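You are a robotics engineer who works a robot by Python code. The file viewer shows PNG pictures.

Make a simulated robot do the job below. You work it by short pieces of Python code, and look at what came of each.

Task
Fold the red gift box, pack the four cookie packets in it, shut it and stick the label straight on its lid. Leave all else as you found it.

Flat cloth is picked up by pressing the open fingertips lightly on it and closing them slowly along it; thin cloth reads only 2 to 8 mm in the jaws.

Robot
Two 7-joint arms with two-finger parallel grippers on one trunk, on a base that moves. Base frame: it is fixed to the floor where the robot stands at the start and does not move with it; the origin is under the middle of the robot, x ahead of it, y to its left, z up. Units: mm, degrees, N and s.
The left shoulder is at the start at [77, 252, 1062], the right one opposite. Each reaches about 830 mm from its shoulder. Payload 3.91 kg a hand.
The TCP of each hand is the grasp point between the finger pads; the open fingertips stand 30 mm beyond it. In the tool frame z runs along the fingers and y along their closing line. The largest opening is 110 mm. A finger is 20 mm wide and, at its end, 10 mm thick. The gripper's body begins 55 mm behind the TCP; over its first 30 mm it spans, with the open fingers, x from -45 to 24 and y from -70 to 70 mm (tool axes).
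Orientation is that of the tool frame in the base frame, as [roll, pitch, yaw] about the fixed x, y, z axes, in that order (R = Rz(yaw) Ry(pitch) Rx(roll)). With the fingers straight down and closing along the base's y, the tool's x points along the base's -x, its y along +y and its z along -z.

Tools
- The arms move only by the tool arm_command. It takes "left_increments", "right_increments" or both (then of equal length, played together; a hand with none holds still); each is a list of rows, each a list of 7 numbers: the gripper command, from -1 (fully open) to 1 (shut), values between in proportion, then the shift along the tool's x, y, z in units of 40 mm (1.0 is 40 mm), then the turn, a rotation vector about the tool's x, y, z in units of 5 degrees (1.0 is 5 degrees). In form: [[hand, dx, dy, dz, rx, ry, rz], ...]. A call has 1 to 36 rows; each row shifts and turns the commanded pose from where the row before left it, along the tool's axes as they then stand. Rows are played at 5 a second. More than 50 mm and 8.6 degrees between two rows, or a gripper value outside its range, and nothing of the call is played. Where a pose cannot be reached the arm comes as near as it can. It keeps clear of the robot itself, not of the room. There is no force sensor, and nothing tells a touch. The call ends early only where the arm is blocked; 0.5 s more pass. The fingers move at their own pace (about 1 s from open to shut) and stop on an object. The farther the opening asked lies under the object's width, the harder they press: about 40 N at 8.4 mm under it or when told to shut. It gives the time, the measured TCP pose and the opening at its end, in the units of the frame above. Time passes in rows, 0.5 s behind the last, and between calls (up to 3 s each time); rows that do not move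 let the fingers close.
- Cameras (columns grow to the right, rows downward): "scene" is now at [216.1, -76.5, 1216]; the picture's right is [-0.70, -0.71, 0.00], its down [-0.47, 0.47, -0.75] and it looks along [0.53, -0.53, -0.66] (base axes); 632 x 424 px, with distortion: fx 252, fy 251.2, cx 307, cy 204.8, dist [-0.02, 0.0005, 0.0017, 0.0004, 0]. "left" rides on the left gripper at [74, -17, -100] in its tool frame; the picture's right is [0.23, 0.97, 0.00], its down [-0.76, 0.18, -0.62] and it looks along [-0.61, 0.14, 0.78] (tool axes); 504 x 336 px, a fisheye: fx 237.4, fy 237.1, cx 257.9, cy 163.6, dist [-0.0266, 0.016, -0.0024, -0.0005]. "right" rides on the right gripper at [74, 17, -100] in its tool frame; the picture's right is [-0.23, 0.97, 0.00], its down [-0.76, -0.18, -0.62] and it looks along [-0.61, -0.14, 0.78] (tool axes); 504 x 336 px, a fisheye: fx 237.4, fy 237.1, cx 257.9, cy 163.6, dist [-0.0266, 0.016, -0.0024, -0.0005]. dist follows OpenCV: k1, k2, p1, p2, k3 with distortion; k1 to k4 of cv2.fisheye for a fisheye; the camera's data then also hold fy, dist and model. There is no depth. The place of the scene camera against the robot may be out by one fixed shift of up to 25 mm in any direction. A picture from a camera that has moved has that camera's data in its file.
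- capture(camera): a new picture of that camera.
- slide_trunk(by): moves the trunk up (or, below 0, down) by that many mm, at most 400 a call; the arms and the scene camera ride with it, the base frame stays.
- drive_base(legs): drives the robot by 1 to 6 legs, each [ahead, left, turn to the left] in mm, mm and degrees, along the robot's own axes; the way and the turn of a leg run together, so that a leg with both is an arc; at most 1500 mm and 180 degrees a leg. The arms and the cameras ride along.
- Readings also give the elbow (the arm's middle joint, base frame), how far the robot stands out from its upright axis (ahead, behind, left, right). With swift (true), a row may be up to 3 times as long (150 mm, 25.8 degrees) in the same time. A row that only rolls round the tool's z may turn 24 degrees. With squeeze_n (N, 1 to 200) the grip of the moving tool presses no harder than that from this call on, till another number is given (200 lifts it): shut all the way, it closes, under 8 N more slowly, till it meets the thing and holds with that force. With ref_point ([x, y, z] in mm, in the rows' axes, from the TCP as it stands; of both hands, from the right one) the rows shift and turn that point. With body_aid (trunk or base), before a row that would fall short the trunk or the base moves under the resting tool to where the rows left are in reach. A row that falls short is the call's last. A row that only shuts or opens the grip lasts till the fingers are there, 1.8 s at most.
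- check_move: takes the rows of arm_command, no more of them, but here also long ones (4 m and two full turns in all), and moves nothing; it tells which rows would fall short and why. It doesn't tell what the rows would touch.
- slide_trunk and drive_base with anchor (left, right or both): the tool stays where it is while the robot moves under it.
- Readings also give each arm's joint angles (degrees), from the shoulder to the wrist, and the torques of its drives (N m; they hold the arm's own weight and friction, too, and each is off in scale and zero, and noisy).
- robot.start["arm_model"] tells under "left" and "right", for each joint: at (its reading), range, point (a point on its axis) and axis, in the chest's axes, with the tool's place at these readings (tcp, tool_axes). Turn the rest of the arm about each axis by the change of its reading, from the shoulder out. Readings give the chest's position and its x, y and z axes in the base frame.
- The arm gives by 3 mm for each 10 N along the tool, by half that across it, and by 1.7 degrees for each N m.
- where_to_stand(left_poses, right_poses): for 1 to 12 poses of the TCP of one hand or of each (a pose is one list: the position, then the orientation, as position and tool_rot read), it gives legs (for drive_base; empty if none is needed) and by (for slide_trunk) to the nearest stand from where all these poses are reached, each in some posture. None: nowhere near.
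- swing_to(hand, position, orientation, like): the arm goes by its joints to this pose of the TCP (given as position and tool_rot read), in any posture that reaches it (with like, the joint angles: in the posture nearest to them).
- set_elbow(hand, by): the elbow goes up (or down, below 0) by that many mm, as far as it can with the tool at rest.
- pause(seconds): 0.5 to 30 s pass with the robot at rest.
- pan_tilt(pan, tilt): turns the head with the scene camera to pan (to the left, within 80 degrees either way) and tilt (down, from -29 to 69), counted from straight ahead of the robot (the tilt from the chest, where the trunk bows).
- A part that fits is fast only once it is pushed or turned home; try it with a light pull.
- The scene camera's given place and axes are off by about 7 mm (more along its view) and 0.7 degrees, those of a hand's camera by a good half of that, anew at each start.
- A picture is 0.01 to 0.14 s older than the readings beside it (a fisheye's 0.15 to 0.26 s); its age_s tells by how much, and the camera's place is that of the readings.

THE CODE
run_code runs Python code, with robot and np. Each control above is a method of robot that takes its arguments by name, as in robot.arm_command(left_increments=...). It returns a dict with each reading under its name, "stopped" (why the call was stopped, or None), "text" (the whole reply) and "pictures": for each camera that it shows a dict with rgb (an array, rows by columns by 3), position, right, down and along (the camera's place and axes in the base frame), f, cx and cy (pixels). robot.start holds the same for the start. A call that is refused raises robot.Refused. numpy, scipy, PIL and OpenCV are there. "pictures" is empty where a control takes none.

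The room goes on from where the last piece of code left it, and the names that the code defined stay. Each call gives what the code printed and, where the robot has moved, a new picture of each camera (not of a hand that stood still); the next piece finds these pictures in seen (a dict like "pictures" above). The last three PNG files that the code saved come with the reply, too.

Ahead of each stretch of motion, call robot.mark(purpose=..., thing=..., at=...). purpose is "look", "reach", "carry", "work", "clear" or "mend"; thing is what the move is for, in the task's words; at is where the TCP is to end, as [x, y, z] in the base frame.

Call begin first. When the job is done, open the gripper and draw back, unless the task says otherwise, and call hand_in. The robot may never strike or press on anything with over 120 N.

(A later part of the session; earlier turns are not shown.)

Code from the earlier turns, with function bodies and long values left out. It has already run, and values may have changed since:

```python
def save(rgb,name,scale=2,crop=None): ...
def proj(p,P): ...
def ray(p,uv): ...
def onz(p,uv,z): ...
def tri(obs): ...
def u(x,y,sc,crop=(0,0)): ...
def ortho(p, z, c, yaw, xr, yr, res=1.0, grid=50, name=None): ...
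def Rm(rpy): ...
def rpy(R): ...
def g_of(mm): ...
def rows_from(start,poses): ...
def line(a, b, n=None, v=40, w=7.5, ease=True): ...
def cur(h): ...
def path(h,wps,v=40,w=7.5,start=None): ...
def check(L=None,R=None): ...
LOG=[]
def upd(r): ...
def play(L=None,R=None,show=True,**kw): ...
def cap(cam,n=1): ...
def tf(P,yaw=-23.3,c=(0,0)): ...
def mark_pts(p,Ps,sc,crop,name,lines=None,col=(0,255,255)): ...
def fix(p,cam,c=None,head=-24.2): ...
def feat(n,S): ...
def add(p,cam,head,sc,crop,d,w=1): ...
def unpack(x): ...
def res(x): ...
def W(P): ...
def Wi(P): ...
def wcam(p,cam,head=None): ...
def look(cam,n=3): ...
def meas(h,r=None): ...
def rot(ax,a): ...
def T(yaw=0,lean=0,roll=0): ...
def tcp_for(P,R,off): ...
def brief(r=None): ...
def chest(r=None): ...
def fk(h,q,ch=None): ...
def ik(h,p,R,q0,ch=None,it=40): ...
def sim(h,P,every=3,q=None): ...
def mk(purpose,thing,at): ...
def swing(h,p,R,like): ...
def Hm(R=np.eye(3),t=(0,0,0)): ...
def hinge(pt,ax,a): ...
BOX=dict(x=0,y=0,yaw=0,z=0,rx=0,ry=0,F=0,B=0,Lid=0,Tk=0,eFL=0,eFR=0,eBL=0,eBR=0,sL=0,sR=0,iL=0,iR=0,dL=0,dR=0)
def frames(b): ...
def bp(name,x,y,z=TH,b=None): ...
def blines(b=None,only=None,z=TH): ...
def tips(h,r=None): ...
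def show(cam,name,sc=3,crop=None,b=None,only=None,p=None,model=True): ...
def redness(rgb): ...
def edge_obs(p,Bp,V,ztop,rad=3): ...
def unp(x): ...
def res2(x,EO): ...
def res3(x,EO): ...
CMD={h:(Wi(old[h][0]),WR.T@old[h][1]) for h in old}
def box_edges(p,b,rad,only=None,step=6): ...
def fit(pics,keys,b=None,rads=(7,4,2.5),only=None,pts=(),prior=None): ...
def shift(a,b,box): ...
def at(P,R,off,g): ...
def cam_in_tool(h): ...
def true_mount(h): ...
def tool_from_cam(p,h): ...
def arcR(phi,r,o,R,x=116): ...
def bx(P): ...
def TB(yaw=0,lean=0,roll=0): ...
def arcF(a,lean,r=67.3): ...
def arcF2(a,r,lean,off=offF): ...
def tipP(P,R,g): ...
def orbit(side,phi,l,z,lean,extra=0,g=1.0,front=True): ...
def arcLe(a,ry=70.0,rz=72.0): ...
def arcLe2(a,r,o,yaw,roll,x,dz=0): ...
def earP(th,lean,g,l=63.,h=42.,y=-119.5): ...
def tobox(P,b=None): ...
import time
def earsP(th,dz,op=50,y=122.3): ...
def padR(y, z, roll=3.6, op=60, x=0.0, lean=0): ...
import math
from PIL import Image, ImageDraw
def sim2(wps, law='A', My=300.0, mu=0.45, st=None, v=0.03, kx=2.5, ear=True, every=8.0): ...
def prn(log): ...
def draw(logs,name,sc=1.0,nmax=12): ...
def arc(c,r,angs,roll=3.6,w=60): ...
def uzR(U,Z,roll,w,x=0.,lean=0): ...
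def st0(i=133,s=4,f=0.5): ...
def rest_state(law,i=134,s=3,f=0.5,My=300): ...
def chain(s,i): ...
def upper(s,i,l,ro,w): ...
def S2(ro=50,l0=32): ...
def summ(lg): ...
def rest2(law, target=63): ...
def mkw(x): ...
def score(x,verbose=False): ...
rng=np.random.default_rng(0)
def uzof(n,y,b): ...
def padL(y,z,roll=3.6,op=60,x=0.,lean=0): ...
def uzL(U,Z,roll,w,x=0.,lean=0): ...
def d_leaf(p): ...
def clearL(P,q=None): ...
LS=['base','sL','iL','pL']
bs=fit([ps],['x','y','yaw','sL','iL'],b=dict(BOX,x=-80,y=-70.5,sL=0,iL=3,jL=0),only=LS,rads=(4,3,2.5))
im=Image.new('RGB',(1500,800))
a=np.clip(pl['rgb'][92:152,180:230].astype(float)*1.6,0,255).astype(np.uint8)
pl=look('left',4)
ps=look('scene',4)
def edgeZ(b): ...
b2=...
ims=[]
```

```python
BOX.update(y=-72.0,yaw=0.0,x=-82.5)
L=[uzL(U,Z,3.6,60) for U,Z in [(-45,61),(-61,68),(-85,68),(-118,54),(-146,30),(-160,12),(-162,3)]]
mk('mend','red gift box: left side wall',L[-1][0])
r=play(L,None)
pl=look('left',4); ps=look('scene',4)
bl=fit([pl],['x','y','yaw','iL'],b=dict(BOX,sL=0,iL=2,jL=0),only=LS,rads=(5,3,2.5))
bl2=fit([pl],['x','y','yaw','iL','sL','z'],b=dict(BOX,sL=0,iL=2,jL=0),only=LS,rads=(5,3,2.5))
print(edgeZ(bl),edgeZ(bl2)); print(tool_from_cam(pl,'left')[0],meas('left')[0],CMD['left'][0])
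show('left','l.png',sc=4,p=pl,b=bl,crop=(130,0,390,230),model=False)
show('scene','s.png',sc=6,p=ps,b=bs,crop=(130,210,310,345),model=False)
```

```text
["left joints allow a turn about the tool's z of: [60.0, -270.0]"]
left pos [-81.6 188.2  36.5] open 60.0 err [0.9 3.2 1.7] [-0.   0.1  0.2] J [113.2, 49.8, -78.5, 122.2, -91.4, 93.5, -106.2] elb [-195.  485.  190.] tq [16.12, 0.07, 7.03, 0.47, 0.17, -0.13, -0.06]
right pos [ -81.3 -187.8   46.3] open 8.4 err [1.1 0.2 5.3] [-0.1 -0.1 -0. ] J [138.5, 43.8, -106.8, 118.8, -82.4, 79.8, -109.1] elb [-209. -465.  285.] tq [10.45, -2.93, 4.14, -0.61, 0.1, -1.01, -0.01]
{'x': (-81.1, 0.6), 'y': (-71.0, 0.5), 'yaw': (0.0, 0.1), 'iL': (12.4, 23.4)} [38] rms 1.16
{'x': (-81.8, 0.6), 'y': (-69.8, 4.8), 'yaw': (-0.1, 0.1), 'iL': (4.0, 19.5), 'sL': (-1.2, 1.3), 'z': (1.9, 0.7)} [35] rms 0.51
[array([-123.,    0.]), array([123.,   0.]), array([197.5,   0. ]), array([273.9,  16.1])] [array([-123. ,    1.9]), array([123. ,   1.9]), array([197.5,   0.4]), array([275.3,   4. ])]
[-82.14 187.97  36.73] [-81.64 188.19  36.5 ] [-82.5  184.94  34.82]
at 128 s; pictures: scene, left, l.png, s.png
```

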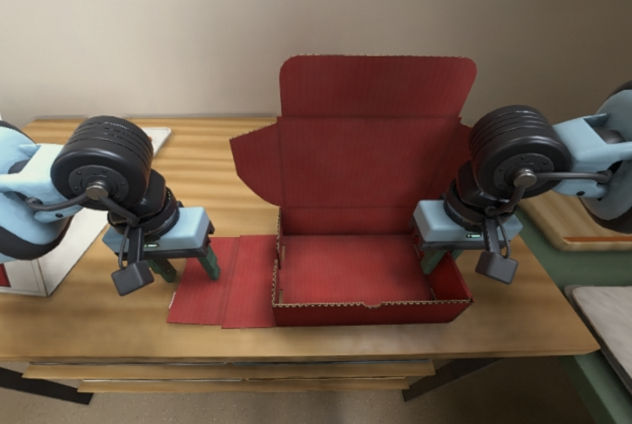

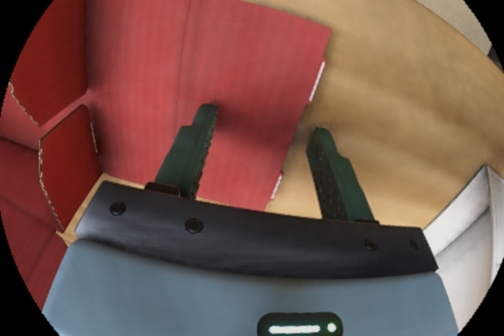

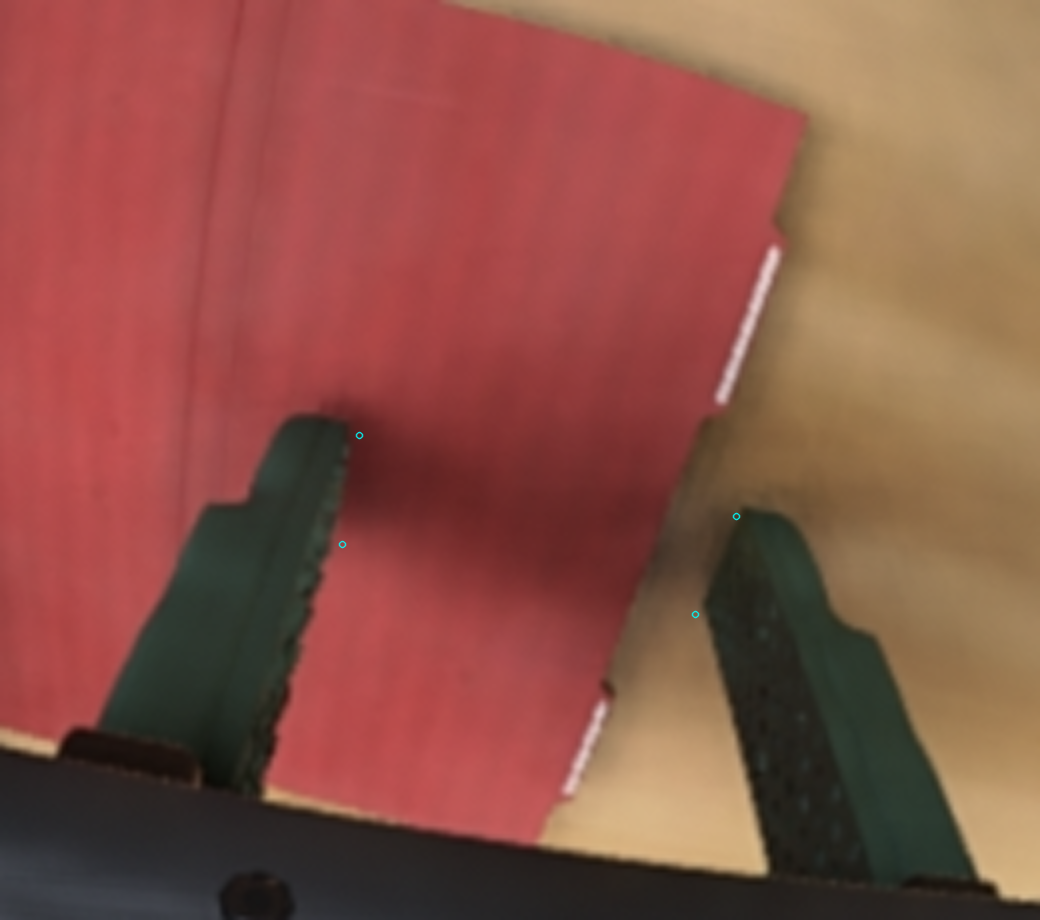

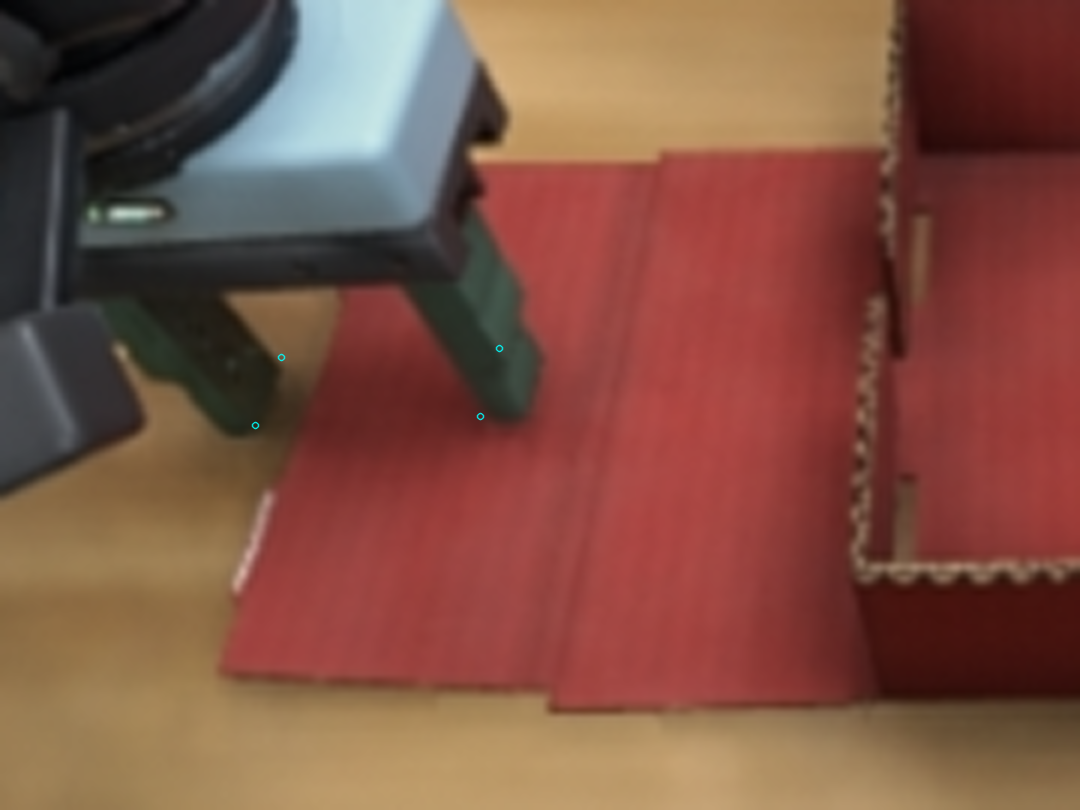

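```python
def up2(ub,zb,ro,w):
    # (ub,zb): back corner of the inner fingertip
    e=np.array([np.cos(np.radians(ro)),np.sin(np.radians(ro))]); q=np.array([ub,zb])-(w+10)*e; return (float(q[0]),float(q[1]),ro,w)
def pol(a,r): return (-r*math.cos(math.radians(a)),r*math.sin(math.radians(a)))
def mkd(x):
    x=np.reshape(x,(-1,3)); return [up2(*pol(a,r),min(ro,rm),min(max(w,0),75)) for a,(r,ro,w),rm in zip([6,14,24,35,46,57,68,79,90,101],x,[35,36,39,43,47,50,52,52,52,52])]+[(0,60,35,60),(1,60,28,60),(1,60,21,60)]
x=np.array([[142,34,0],[139,35,0],[133,38,0],[126,42,0],[118,45,10],[111,47,25],[105,48,40],[101,48,52],[99,47,58],[102,43,60]],float).ravel()
ENS=[('F',.45,2.2,0,0),('G',.3,1.4,-2,2),('G',.45,1.,2,0),('F',.45,1.,-2,-2),('D',.6,1.6,2,2),('F',.25,1.5,0,2)]
def virgin(): r=math.radians; return dict(a=[r(13),r(14),r(15)],th0=[0]*3,mx=[0.,r(10),r(30)])
def score(x,verbose=False):
    wp=mkd(x); sc=0; logs=[]
    for law,mu,kb,du,dz in ENS:
        lg,st=sim2([(a+du,b+dz,c,d) for a,b,c,d in wp],law,mu=mu,st=virgin(),every=2.,v=0.06,kb=kb,My=240); logs.append(lg)
        ls=[float(q.split('@')[1].split(':')[0]) for e in lg if e['k']>3 for q in e['info'] if q.startswith('c2/2')] or [99]
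        fm=max(math.hypot(*e['f']) for e in lg); ea=sum(1 for e in lg for q in e['info'] if q[0] in 'eE')
        g=[e['P'][1][1]-e['hand'][1] for e in lg if e['hand'][0]>e['P'][1][0]-4 and e['hand'][3]>5]; g=g[0] if g else -20
        dmin=min(math.hypot(max(0,3-e['P'][3][0]),max(0,e['P'][3][1]-71)) for e in lg)
        c=max(0,12-g)**2*0.1+max(0,max(ls)-58)**2*0.1+max(0,15-min(ls))**2*0.05+max(0,fm-10)*0.5+ea*0.5+max(0,8-dmin)**2*0.1+(50 if lg[-1]['s']<85 or not any(q.startswith('c2/2') for e in lg[-5:] for q in e['info']) else 0)
        if verbose: print(law,mu,kb,'gap %.0f l %.0f..%.0f f %.0f ear %d dmin %.0f'%(g,min(ls),max(ls),fm,ea,dmin),[(round(e['s']),round(e['i1']+e['i2'])) for e in lg if e['end']])
        sc+=c
    X=np.array(wp)[:-2]
    if verbose: return logs
    return sc+0.004*np.sum(np.diff(X,2,axis=0)**2)+np.sum(np.maximum(0,10-X[:,1])**2)*.3
print(np.round(mkd(x)).tolist()); logs=score(x,True); draw([logs[0],logs[2]],'sim.png',nmax=12)
```

```text
[[-150.0, 9.0, 34.0, 0.0], [-143.0, 28.0, 35.0, 0.0], [-129.0, 48.0, 38.0, 0.0], [-111.0, 66.0, 42.0, 0.0], [-96.0, 71.0, 45.0, 10.0], [-84.0, 67.0, 47.0, 25.0], [-73.0, 60.0, 48.0, 40.0], [-61.0, 53.0, 48.0, 52.0], [-46.0, 49.0, 47.0, 58.0], [-32.0, 52.0, 43.0, 60.0], [0.0, 60.0, 35.0, 60.0], [1.0, 60.0, 28.0, 60.0], [1.0, 60.0, 21.0, 60.0]]
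F 0.45 2.2 gap -31 l 52..71 f 8 ear 0 dmin 16 [(9, 19), (11, 32), (17, 42), (21, 59), (27, 71), (22, 94), (13, 100), (14, 121), (7, 133), (12, 125), (10, 110), (6, 94)]
G 0.3 1.4 gap -20 l 21..52 f 8 ear 0 dmin 16 [(8, 19), (13, 28), (20, 35), (29, 43), (42, 41), (57, 35), (70, 30), (82, 27), (92, 27), (92, 65), (92, 74), (92, 82)]
G 0.45 1.0 gap 14 l 18..49 f 9 ear 0 dmin 12 [(11, 17), (15, 25), (24, 30), (36, 30), (50, 25), (63, 22), (76, 19), (87, 18), (93, 33), (92, 69), (92, 77), (92, 84)]
F 0.45 1.0 gap -20 l 15..47 f 8 ear 0 dmin 9 [(10, 13), (16, 20), (23, 26), (33, 33), (48, 24), (62, 17), (74, 15), (86, 15), (93, 27), (92, 70), (92, 79), (92, 87)]
D 0.6 1.6 gap 15 l 41..52 f 6 ear 0 dmin 13 [(10, 19), (13, 31), (19, 41), (24, 57), (30, 69), (38, 78), (47, 83), (57, 87), (69, 84), (91, 71), (92, 77), (92, 84)]
F 0.25 1.5 gap 13 l 23..50 f 6 ear 0 dmin 15 [(11, 16), (15, 26), (23, 32), (30, 42), (41, 47), (56, 40), (70, 34), (81, 36), (92, 33), (89, 71), (91, 77), (91, 84)]
at 128 s; pictures: sim.png
```

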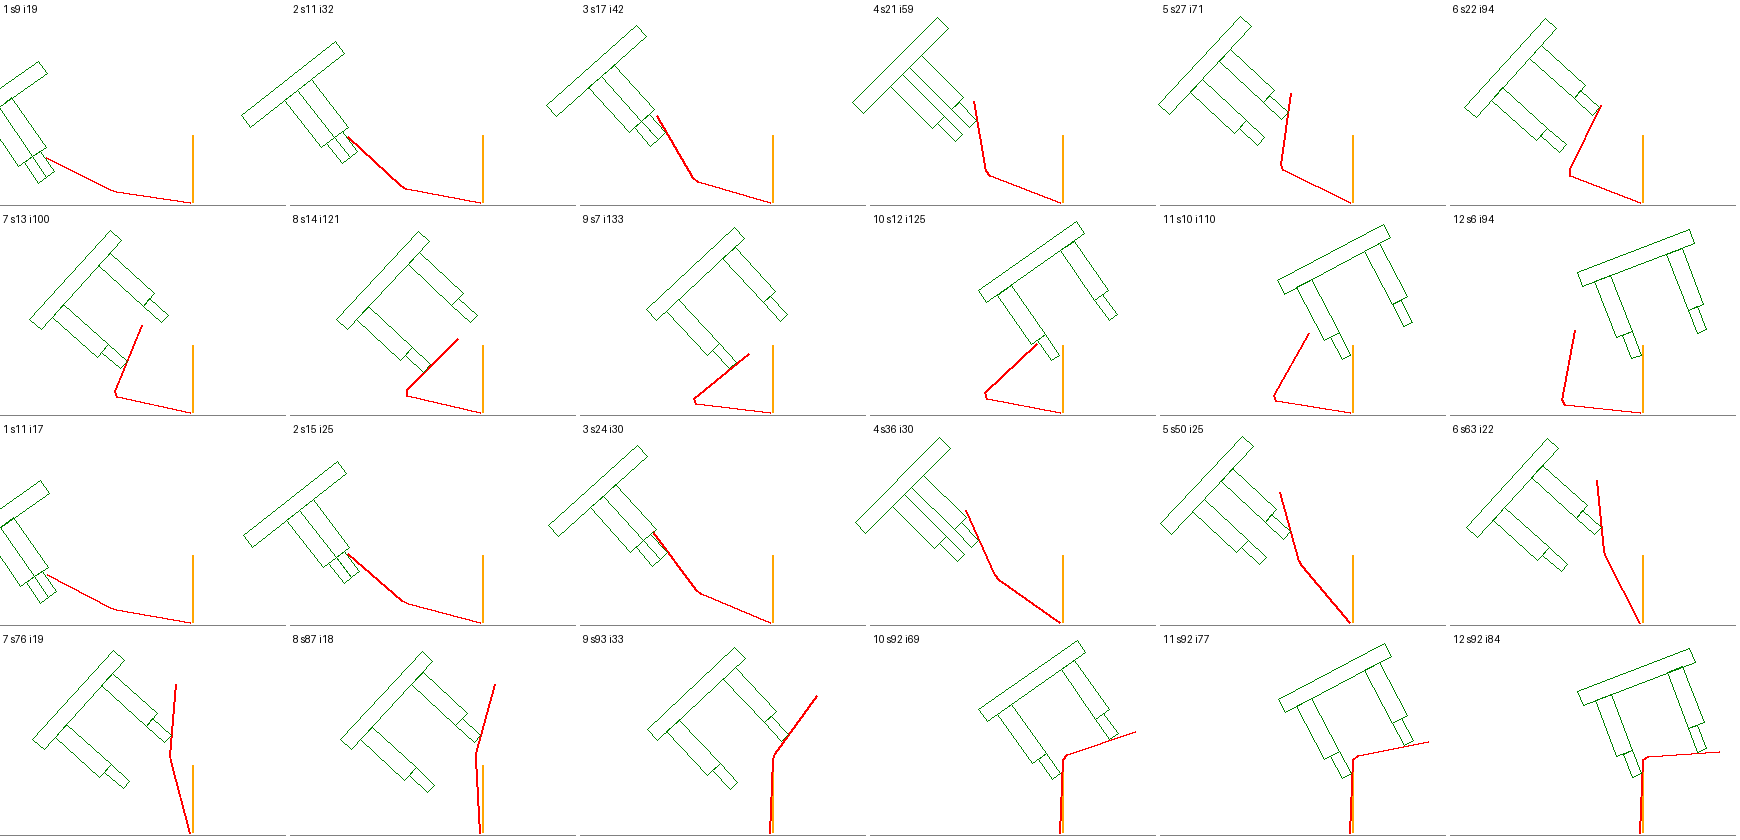

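```python
BOX.update(y=-73.5)   # edge lies 2 mm further in than commanded so far
L=[uzL(*q) for q in [(-166,9,10,40),(-169,11,16,20),(-170,11,22,0),(-170,11,28,0),(-169,10.5,34,0)]]
pR0,RR0,gR=cur('right'); piv=np.array([-82.,-71.5-123,0])
def tiltR(phi,dz=0):
    Q=rot('x',phi); return (piv+Q@(pR0+[0,0,dz]-piv),Q@RR0,gR)
R=[tiltR(0,1),tiltR(0,2),tiltR(0,2),tiltR(0,2),tiltR(2,2),tiltR(4,2),tiltR(5.3,2)]
print(check(L,R)['text'],clearL(L)[0])
mk('mend','red gift box: left side wall',L[-1][0])
r=play(L,R)
pl=look('left',4); ps=look('scene',4)
b=dict(BOX,y=-72.5,rx=5,z=10.7,sL=0,iL=2)
show('left','l.png',sc=3,p=pl,b=b,crop=(60,0,414,250),only=LS)
show('scene','s.png',sc=4,p=ps,b=dict(b,x=-80.5),crop=(90,170,380,345),only=LS)
```

```text
every row is in reach [(144, 174, 216, 0), (138, 148, 194, 0), (122, 122, 173, 0), (107, 105, 162, 0), (92, 90, 151, 0)]
["left joints allow a turn about the tool's z of: [40.0, -310.0]", "right joints allow a turn about the tool's z of: [290.0, -60.0]"]
left pos [-83.  237.1  35.7] open 0.0 err [-0.5  1.8  0.3] [-0.   0.2  0.1] J [99.3, 71.3, -68.9, 120.9, -73.5, 67.6, -134.1] elb [-303.  559.  179.] tq [12.38, 3.86, 6.95, 1.12, 0.41, -0.48, -0.11]
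right pos [ -80.3 -191.7   46.5] open 8.4 err [2.1 0.3 3.1] [-0.5 -0.2 -0.1] J [137.3, 47.3, -105.5, 119.4, -81.6, 76.9, -111.6] elb [-223. -481.  275.] tq [11.35, -2.59, 5.35, -0.62, 0.25, -0.87, -0.14]
at 130 s; pictures: scene, right, left, l.png, s.png
```

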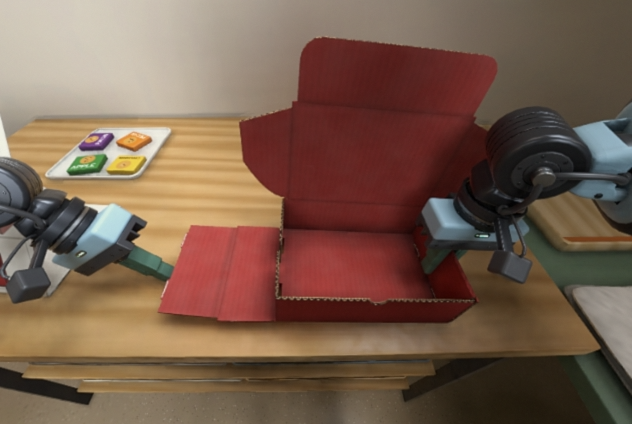

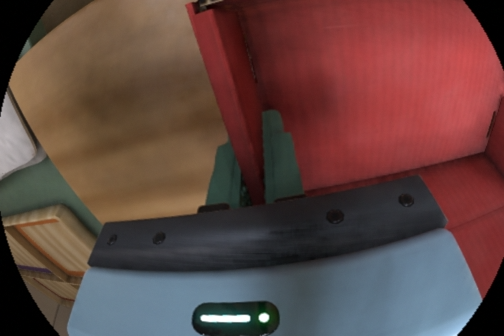

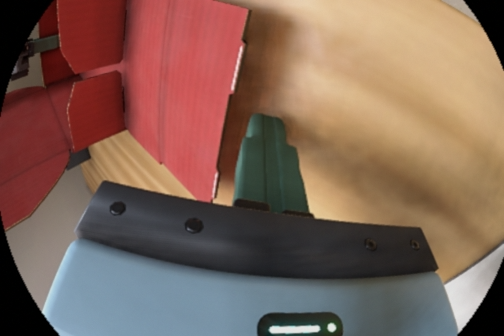

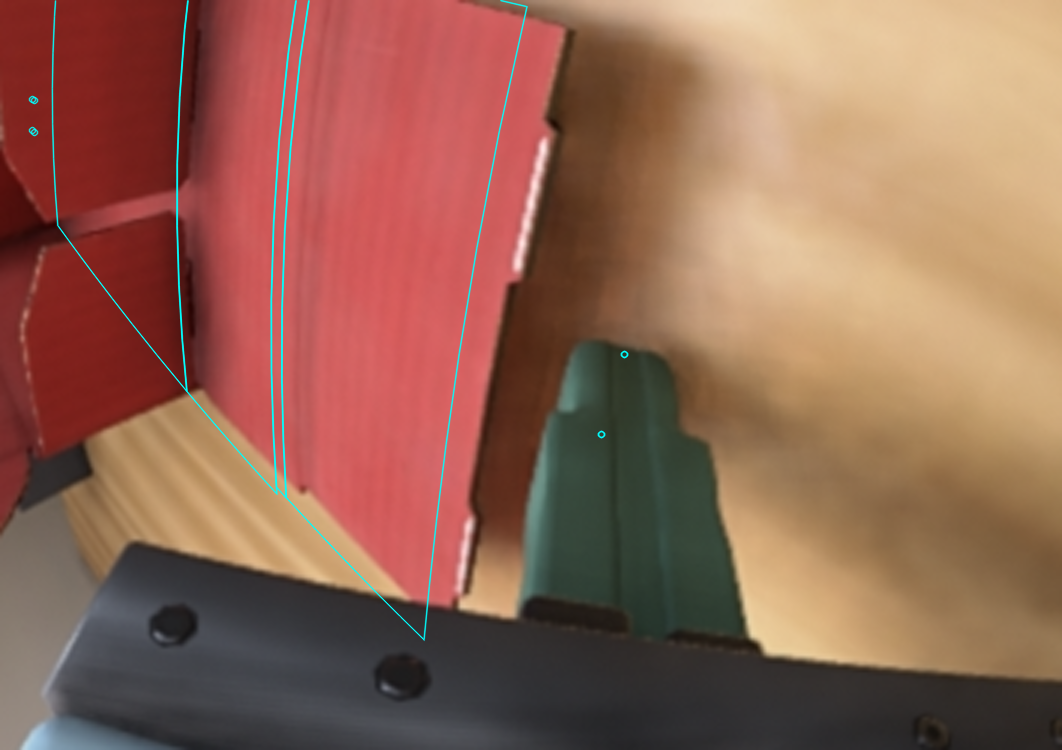

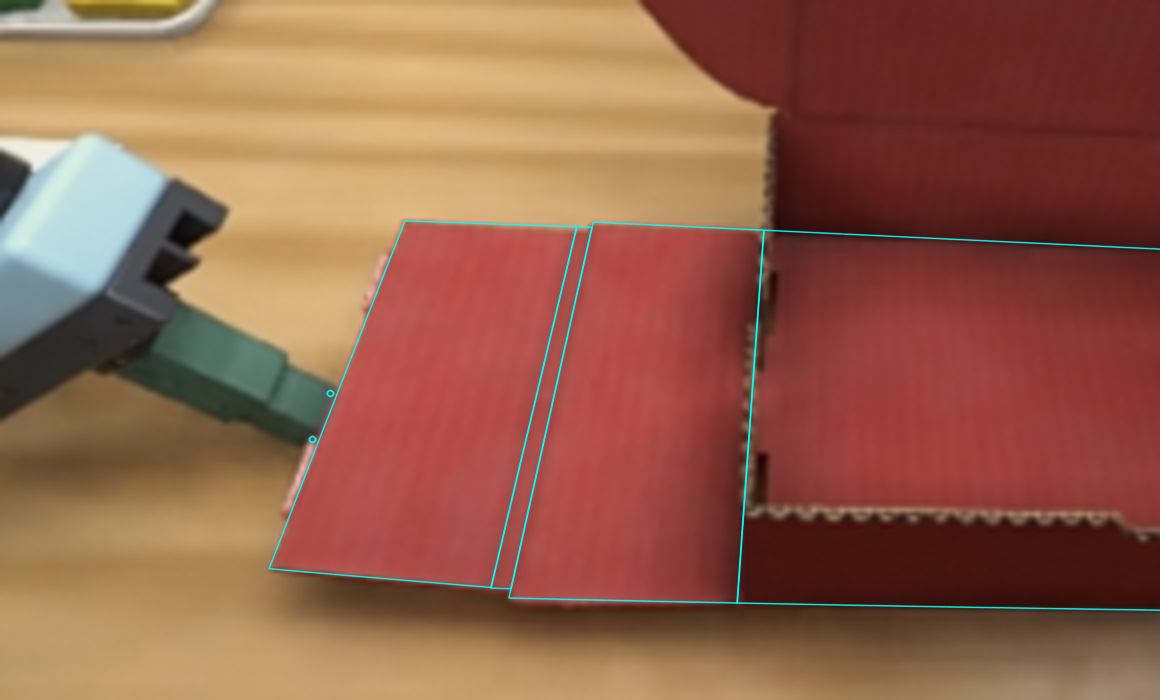

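```python
PS_TRAY=look('scene',8)
b0=dict(BOX,y=-71,x=-82,rx=4,z=8.6,sL=0,iL=1)
cr=(60,0,414,250)
pts=[(pl,'iL',(-73.6,275.4,2.1),u(567,28,3,cr)),(pl,'sL',(80,197.5,2.1),u(301,491,3,cr))]
def ftilt(pics,pts):
    out=None
    for rx in(3,3.5,4,4.5,5):
        b1=fit(pics,['x','y','yaw','iL','sL'],b=dict(b0,rx=rx,z=123*np.sin(np.radians(rx))),only=LS,rads=(0,4,2.5) if pts else (4,2.5),pts=pts,prior={'sL':1,'y':2})
        M=frames(b1); print(rx,np.round((M['iL']@np.array([0,275.4,0,1]))[:3],1))
ftilt([pl,ps],pts)
print(tool_from_cam(pl,'left')[0],meas('left')[0],CMD['left'][0])
```

```text
{'x': (-79.0, 0.1), 'y': (-68.7, 0.2), 'yaw': (0.0, 0.1), 'iL': (2.0, 0.6), 'sL': (2.7, 0.3)} [24, 84] rms 1.29
3 [-79.1 205.5  30.5]
{'x': (-79.4, 0.1), 'y': (-68.8, 0.2), 'yaw': (0.1, 0.0), 'iL': (4.4, 0.5), 'sL': (0.2, 0.2)} [22, 85] rms 1.11
3.5 [-80.  205.5  30.7]
{'x': (-79.7, 0.1), 'y': (-68.8, 0.2), 'yaw': (0.1, 0.0), 'iL': (6.7, 0.6), 'sL': (-2.1, 0.3)} [22, 86] rms 1.11
4 [-80.2 205.5  30.8]
{'x': (-80.0, 0.1), 'y': (-68.8, 0.2), 'yaw': (0.1, 0.1), 'iL': (8.6, 0.6), 'sL': (-4.3, 0.3)} [21, 85] rms 1.20
4.5 [-80.3 205.5  30.9]
{'x': (-80.3, 0.1), 'y': (-68.8, 0.2), 'yaw': (-0.0, 0.1), 'iL': (10.2, 0.7), 'sL': (-6.4, 0.3)} [17, 87] rms 1.20
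5 [-80.3 205.4  30.9]
[-83.13 237.2   35.56] [-82.96 237.07  35.7 ] [-82.5  235.28  35.37]
at 130 s; pictures: none, as the robot has not moved
```

```python
BOX.update(y=-70.5,x=-81.5)
Q=[up2(-153,18,34,0),up2(-145,21,34,0),up2(-141,28,34.5,0),up2(-135,36,35,0),up2(-128.5,45,36.5,0),up2(-121.5,54,38,0),up2(-113,63,40,0),up2(-103,71,42,0)]
L=[uzL(*q) for q in Q]
R=[tiltR(5.3,2),tiltR(5.3,2),tiltR(3.5,1.5),tiltR(1.6,1),tiltR(-0.5,0.5)]
print(clearL(L)[0])
mk('work','red gift box: left side wall',L[-1][0])
r=play(L,R)
pl=look('left',4); ps=look('scene',4)
b=dict(BOX,sL=27,iL=45,jL=0)
show('left','l.png',sc=3,p=pl,b=b,crop=(60,0,414,250),only=LS)
show('scene','s.png',sc=4,p=ps,b=dict(b,x=-80.5),crop=(90,150,380,345),only=LS)
```

```text
[(94, 93, 155, 0), (100, 100, 162, 0), (104, 104, 166, 0), (110, 110, 173, 0), (113, 113, 178, 0), (117, 117, 184, 0), (121, 121, 190, 0), (124, 124, 197, 0)]
["left joints allow a turn about the tool's z of: [40.0, -310.0]", "right joints allow a turn about the tool's z of: [280.0, -60.0]"]
left pos [-82.2 185.3  87.3] open 0.0 err [-0.7  2.3  0.7] [ 0.   0.2 -0.2] J [103.1, 66.3, -66.3, 122.0, -68.3, 64.8, -128.1] elb [-277.  544.  182.] tq [12.51, 2.68, 7.78, 0.39, 0.67, -1.08, -0.07]
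right pos [ -80.5 -187.5   45.5] open 8.4 err [1.9 0.2 4.1] [ 0.2 -0.2 -0. ] J [138.2, 43.7, -106.4, 118.8, -82.6, 80.2, -108.9] elb [-209. -463.  286.] tq [10.05, -2.55, 3.81, 0.29, 0.44, -0.77, -0.23]
at 132 s; pictures: scene, right, left, l.png, s.png
```

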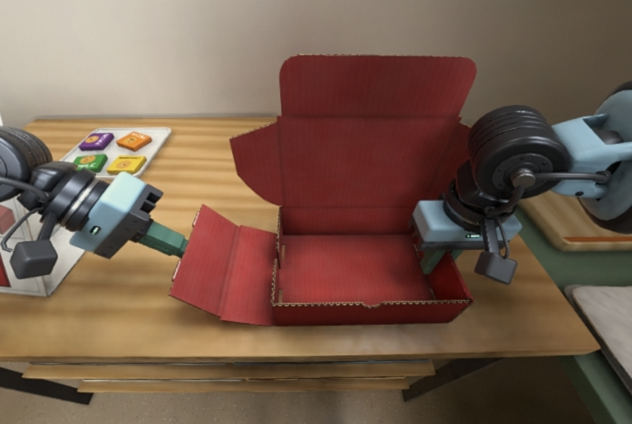

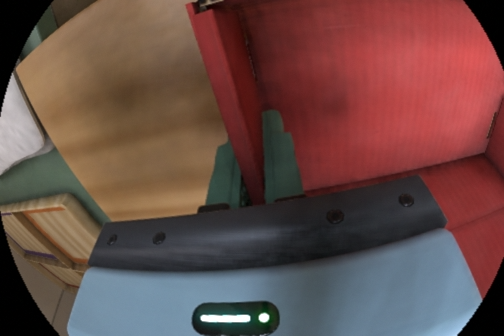

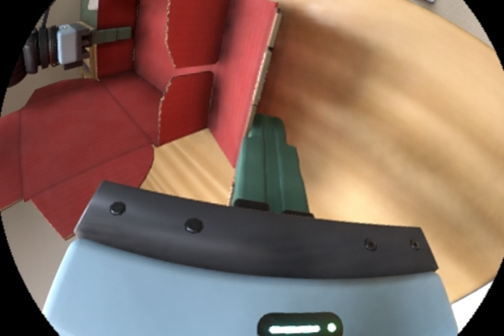

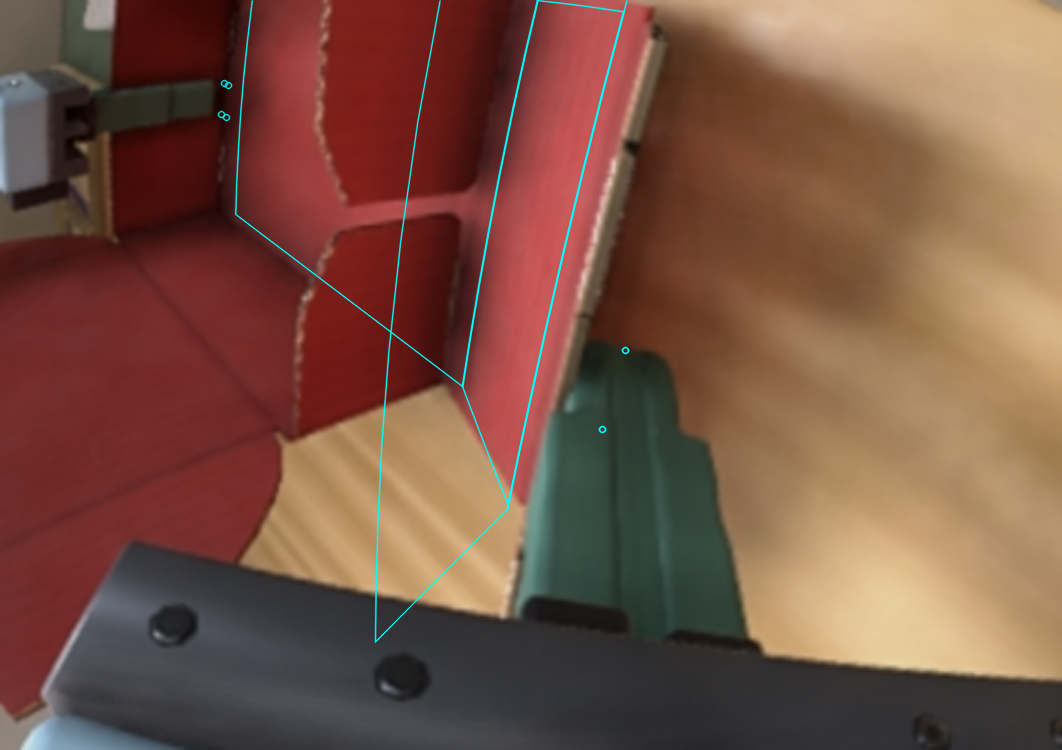

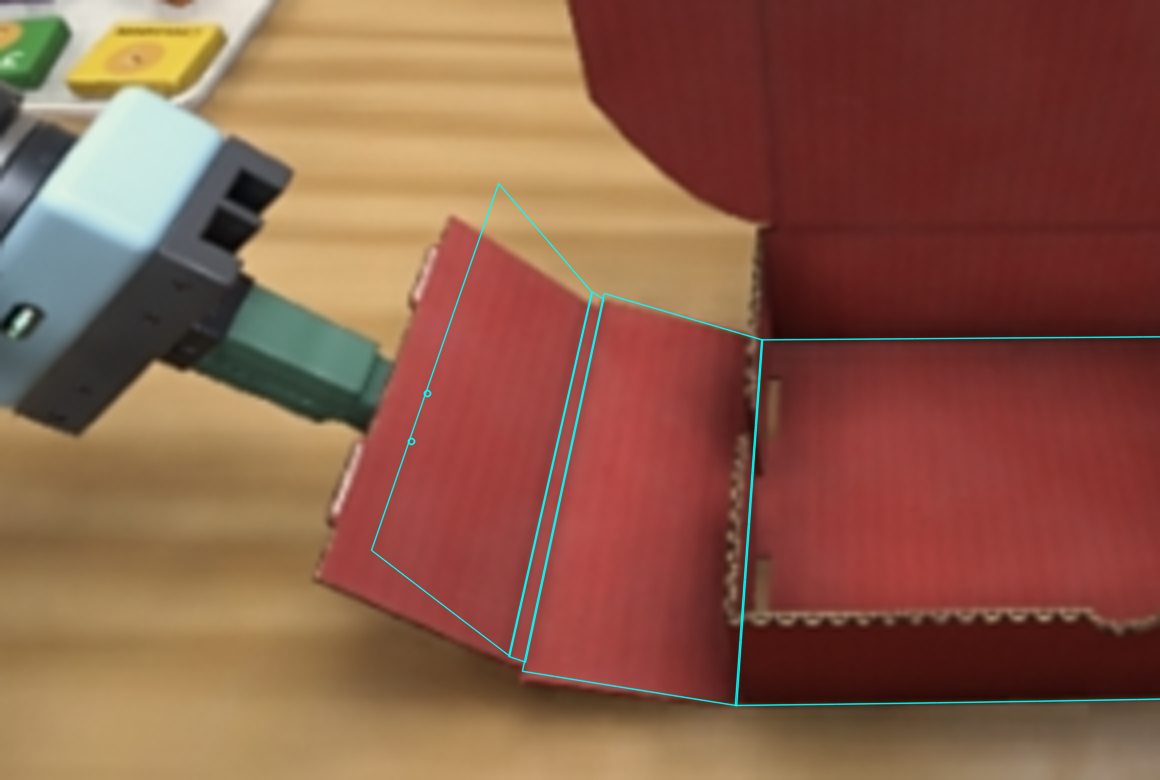

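```python
cs=(90,150,380,345); cr=(60,0,414,250)
pts=[(ps,'iL',(-73.6,275.4,2.1),u(318,576,4,cs)),(ps,'iL',(73.6,275.4,2.1),u(452,216,4,cs)),(ps,'sL',(-80,197.5,2.1),u(521,680,4,cs)),
     (pl,'iL',(-73.6,275.4,1),u(659,32,3,cr)),(pl,'sL',(-80,197.5,2.1),u(652,8,3,cr)),(pl,'sL',(80,197.5,2.1),u(523,503,3,cr))]
b=fit([ps,pl],['x','y','yaw','sL','iL','rx'],b=dict(BOX,sL=22,iL=28),only=LS,rads=(0,3,2.5),pts=pts,prior={'rx':1})
def uzofL(n,y,b): q=(frames(b)[n]@np.array([0,y,1.05,1]))[:3]; return np.round([123-(q[1]-b['y']),q[2]],1)
print(uzofL('sL',197.5,b),uzofL('iL',204,b),uzofL('iL',275.4,b))
p_,R_=meas('left'); 
for o in([0,-10,30],[0,-10,8],[0,-17,8]): q=p_+R_@np.array(o); print(o,np.round([123-(q[1]-b['y']),q[2]],1))
show('left','l.png',sc=6,p=pl,b=b,crop=(180,40,340,190),only=['iL'])
```

```text
{'x': (-79.9, 0.1), 'y': (-73.0, 0.3), 'yaw': (0.2, 0.0), 'sL': (18.5, 0.8), 'iL': (34.2, 0.7), 'rx': (1.2, 0.3)} [100, 14] rms 1.80
[-70.1  28.6] [-75.3  32.5] [-117.4   90.2]
[0, -10, 30] [-107.8   71.7]
[0, -10, 8] [-122.5   88. ]
[0, -17, 8] [-117.3   92.7]
at 132 s; pictures: l.png
```

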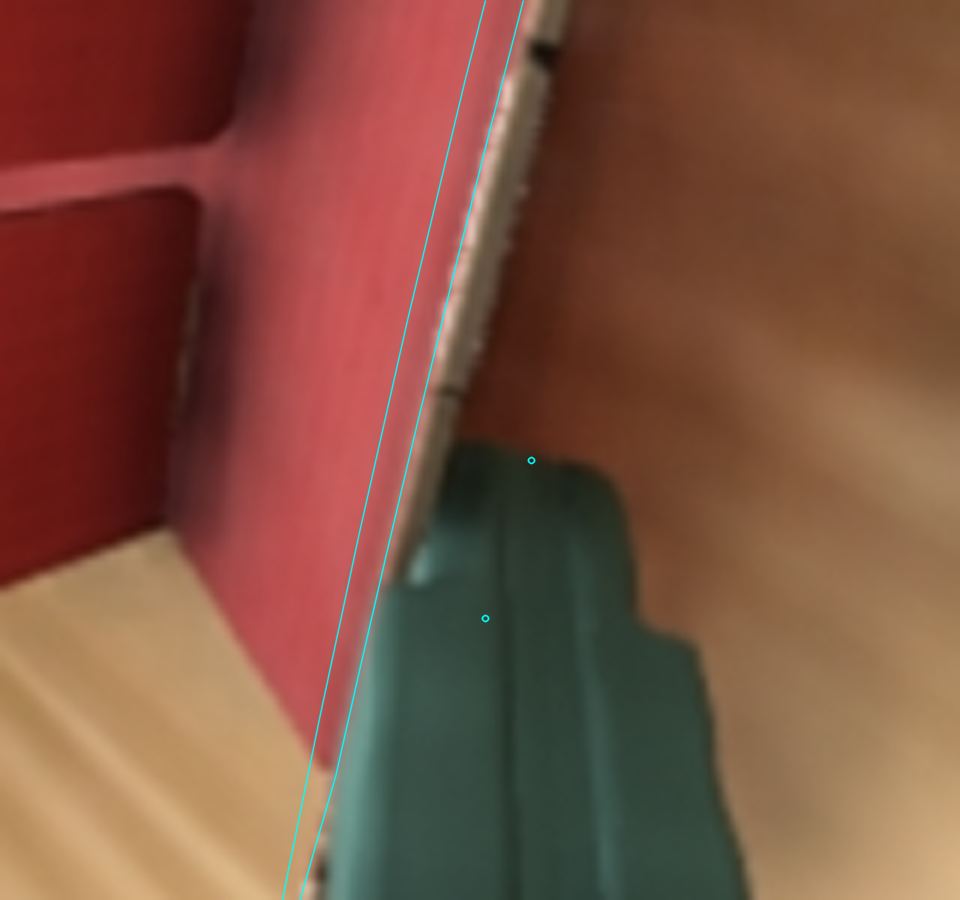

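```python
BOX.update(y=-73.5)
Q0=[up2(-141,15,34,0)]+Q[2:]
Q0=[(a-4.5,b_-1,c,d) for a,b_,c,d in Q0]
ENS=[]
for law,mu,kb in [('F',.25,1.2),('F',.25,1.6),('F',.45,1.3),('F',.45,1.8),('G',.3,1.2),('G',.3,1.6),('G',.45,1.5),('D',.35,1.4),('H',.3,1.4)]:
    lg,st=sim2(Q0,law,mu=mu,st=virgin(),every=2.,v=0.06,kb=kb,My=240); e=lg[-1]; print(law,mu,kb,round(e['s']),round(e['i1']+e['i2']),e['info']); ENS.append((law,mu,kb,st))
def mk2(x):
    x=np.reshape(x,(-1,3)); return [Q0[-1]]+[up2(*pol(a,r),min(ro,rm),min(max(w,0),72)) for a,(r,ro,w),rm in zip([42,51,61,72,83,94,106],x,[45,47,50,50,50,50,50])]+[(0,60,33,60),(1,60,26,60),(1,60,19,60)]
def score(x,verbose=False):
    wp=mk2(x); sc=0; logs=[]
    for n,(law,mu,kb,st) in enumerate(ENS):
        if not verbose and n in(0,4,7,8): continue
        lg,_=sim2(wp,law,mu=mu,st=st,every=2.,v=0.06,kb=kb,My=240); logs.append(lg)
        ls=[float(q.split('@')[1].split(':')[0]) for e in lg if e['k']>1 for q in e['info'] if q.startswith('c2/2')] or [99]
        fm=max(math.hypot(*e['f']) for e in lg if e['k']>1); ea=sum(1 for e in lg for q in e['info'] if q[0] in 'eE')
        g=[e['P'][1][1]-e['hand'][1] for e in lg if e['hand'][0]>e['P'][1][0]-4 and e['hand'][3]>5]; g=g[0] if g else -20
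        c=max(0,12-g)**2*0.1+max(0,max(ls)-57)**2*0.1+max(0,15-min(ls))**2*0.05+max(0,fm-10)*0.5+ea*0.5+(50 if lg[-1]['s']<85 or not any(q.startswith('c2/2') for e in lg[-5:] for q in e['info']) else 0)
        if verbose: print(law,mu,kb,'gap %.0f l %.0f..%.0f f %.0f ear %d'%(g,min(ls),max(ls),fm,ea),[(round(e['s']),round(e['i1']+e['i2'])) for e in lg if e['end']])
        sc+=c
    X=np.array(wp)[:-2]
    if verbose: return logs
    return sc+0.004*np.sum(np.diff(X,2,axis=0)**2)+np.sum(np.maximum(0,12-X[:,1])**2)*.3
x=np.array([[119,44,6],[111,46,20],[104,48,36],[100,49,50],[98,49,58],[100,46,60],[106,40,60]],float).ravel()
best=score(x); t0=time.time(); n=0
while time.time()-t0<90:
    y=x+rng.normal(size=x.size)*2.0*(rng.random(x.size)<0.3); s_=score(y); n+=1
    if s_<best: best,x=s_,y
print(n,best,np.round(mk2(x)).tolist()); logs=score(x,True); draw([logs[1],logs[3]],'sim.png',nmax=12)
```

```text
F 0.25 1.2 22 27 ['c2/2@50:1.5']
F 0.25 1.6 20 31 ['c2/2@51:1.8']
F 0.45 1.3 21 29 ['c2/2@51:1.7']
F 0.45 1.8 18 35 ['c2/2@53:2.1']
G 0.3 1.2 20 30 ['c2/2@51:2.3']
G 0.3 1.6 18 35 ['c2/2@53:2.7']
G 0.45 1.5 18 36 ['c2/2@53:2.7']
D 0.35 1.4 20 32 ['c2/2@52:1.5']
H 0.3 1.4 21 29 ['c2/2@51:2.1']
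119 1.459581052718554 [[-115.0, 63.0, 42.0, 0.0], [-101.0, 67.0, 44.0, 8.0], [-91.0, 64.0, 46.0, 20.0], [-82.0, 59.0, 48.0, 36.0], [-71.0, 52.0, 49.0, 50.0], [-57.0, 47.0, 49.0, 58.0], [-42.0, 51.0, 46.0, 60.0], [-24.0, 57.0, 40.0, 60.0], [0.0, 60.0, 33.0, 60.0], [1.0, 60.0, 26.0, 60.0], [1.0, 60.0, 19.0, 60.0]]
F 0.25 1.2 gap 15 l 18..50 f 7 ear 0 [(28, 36), (42, 29), (55, 22), (67, 18), (79, 18), (89, 19), (92, 45), (92, 72), (91, 80), (91, 88)]
F 0.25 1.6 gap 15 l 20..50 f 7 ear 0 [(27, 40), (34, 47), (46, 46), (62, 36), (75, 32), (86, 30), (92, 46), (89, 75), (91, 81), (91, 88)]
F 0.45 1.3 gap 15 l 19..50 f 7 ear 0 [(27, 39), (37, 42), (50, 36), (65, 27), (77, 25), (89, 22), (92, 45), (92, 72), (92, 80), (91, 88)]
F 0.45 1.8 gap 14 l 38..52 f 7 ear 0 [(23, 48), (25, 65), (32, 73), (40, 80), (50, 85), (62, 84), (66, 90), (88, 75), (90, 81), (90, 88)]
G 0.3 1.2 gap 14 l 18..49 f 8 ear 0 [(28, 36), (41, 30), (53, 26), (66, 22), (78, 20), (90, 18), (93, 43), (92, 71), (92, 79), (92, 87)]
G 0.3 1.6 gap 15 l 33..50 f 7 ear 0 [(23, 47), (29, 57), (36, 67), (44, 75), (53, 80), (66, 78), (80, 71), (89, 75), (91, 80), (91, 87)]
G 0.45 1.5 gap 15 l 37..49 f 6 ear 0 [(23, 48), (25, 64), (32, 73), (40, 80), (50, 84), (62, 83), (77, 76), (90, 73), (92, 79), (92, 87)]
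D 0.35 1.4 gap 15 l 22..51 f 5 ear 0 [(27, 38), (37, 41), (46, 47), (54, 58), (63, 66), (75, 61), (90, 52), (89, 76), (91, 82), (91, 89)]
H 0.3 1.4 gap 14 l 26..49 f 8 ear 0 [(27, 37), (35, 44), (42, 55), (50, 64), (59, 71), (72, 66), (88, 56), (92, 71), (92, 79), (92, 87)]
at 132 s; pictures: sim.png
```

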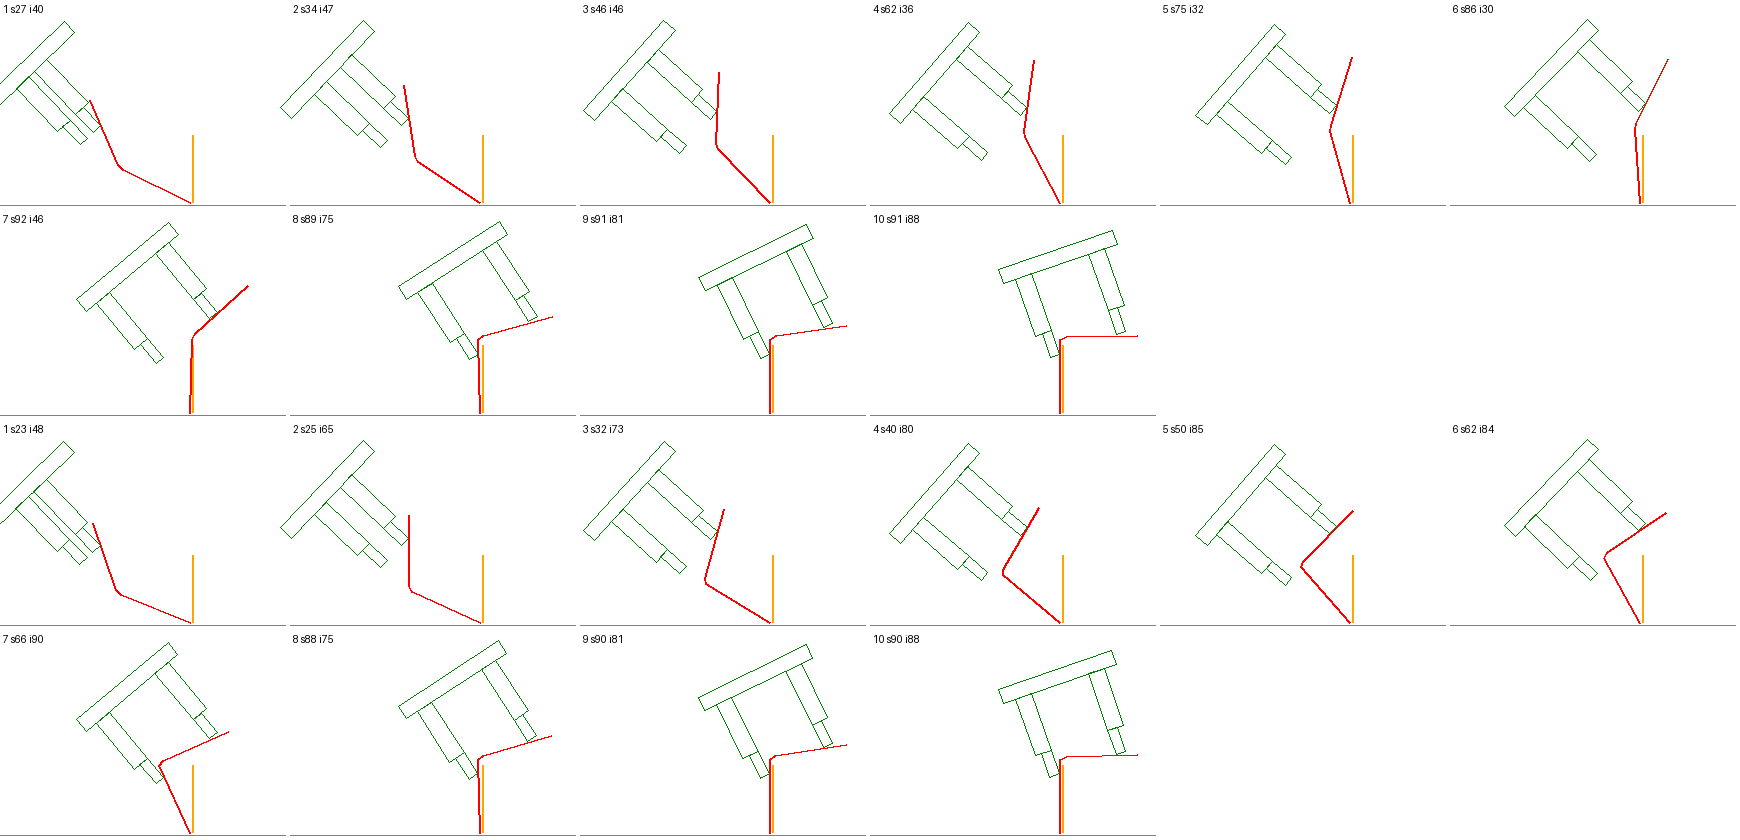

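```python
Q=[(-107,65.5,43,0),(-101,67,44,8),(-96,66,45,14),(-91,64,46,21),(-86.5,61.5,47,28),(-82,58.5,48,36),(-76.5,55,48.5,43),(-71,51,49,50)]
L=[uzL(*q) for q in Q]
print(clearL(L)[0])
mk('work','red gift box: left side wall',uzL(0,60,26,60)[0])
r=play(L,None)
pl=look('left',4); ps=look('scene',4)
b=dict(BOX,y=-72,sL=55,iL=60,jL=0)
show('left','l.png',sc=3,p=pl,b=b,crop=(60,0,414,250),only=LS)
show('scene','s.png',sc=4,p=ps,b=dict(b,x=-80.5),crop=(110,150,380,345),only=LS)
```

```text
[(125, 126, 200, 0), (128, 131, 206, 0), (129, 133, 210, 0), (129, 135, 215, 0), (129, 137, 218, 0), (129, 139, 222, 0), (130, 143, 227, 0), (130, 147, 232, 0)]
["left joints allow a turn about the tool's z of: [50.0, -340.0]"]
left pos [-81.8 128.7  90.8] open 50.3 err [-0.3  1.9  1.3] [-0.1 -0.2 -0.1] J [102.7, 60.5, -67.8, 123.1, -70.2, 56.3, -123.8] elb [-251.  528.  165.] tq [13.64, 2.45, 7.07, 1.65, 0.49, -0.75, -0.13]
right pos [ -80.5 -187.5   45.5] open 8.4 err [1.9 0.2 4.1] [ 0.2 -0.2 -0.1] J [138.4, 43.7, -106.2, 118.8, -82.5, 80.3, -108.9] elb [-208. -465.  283.] tq [10.09, -3.1, 3.7, 0.1, 0.36, -0.58, -0.14]
at 134 s; pictures: scene, left, l.png, s.png
```

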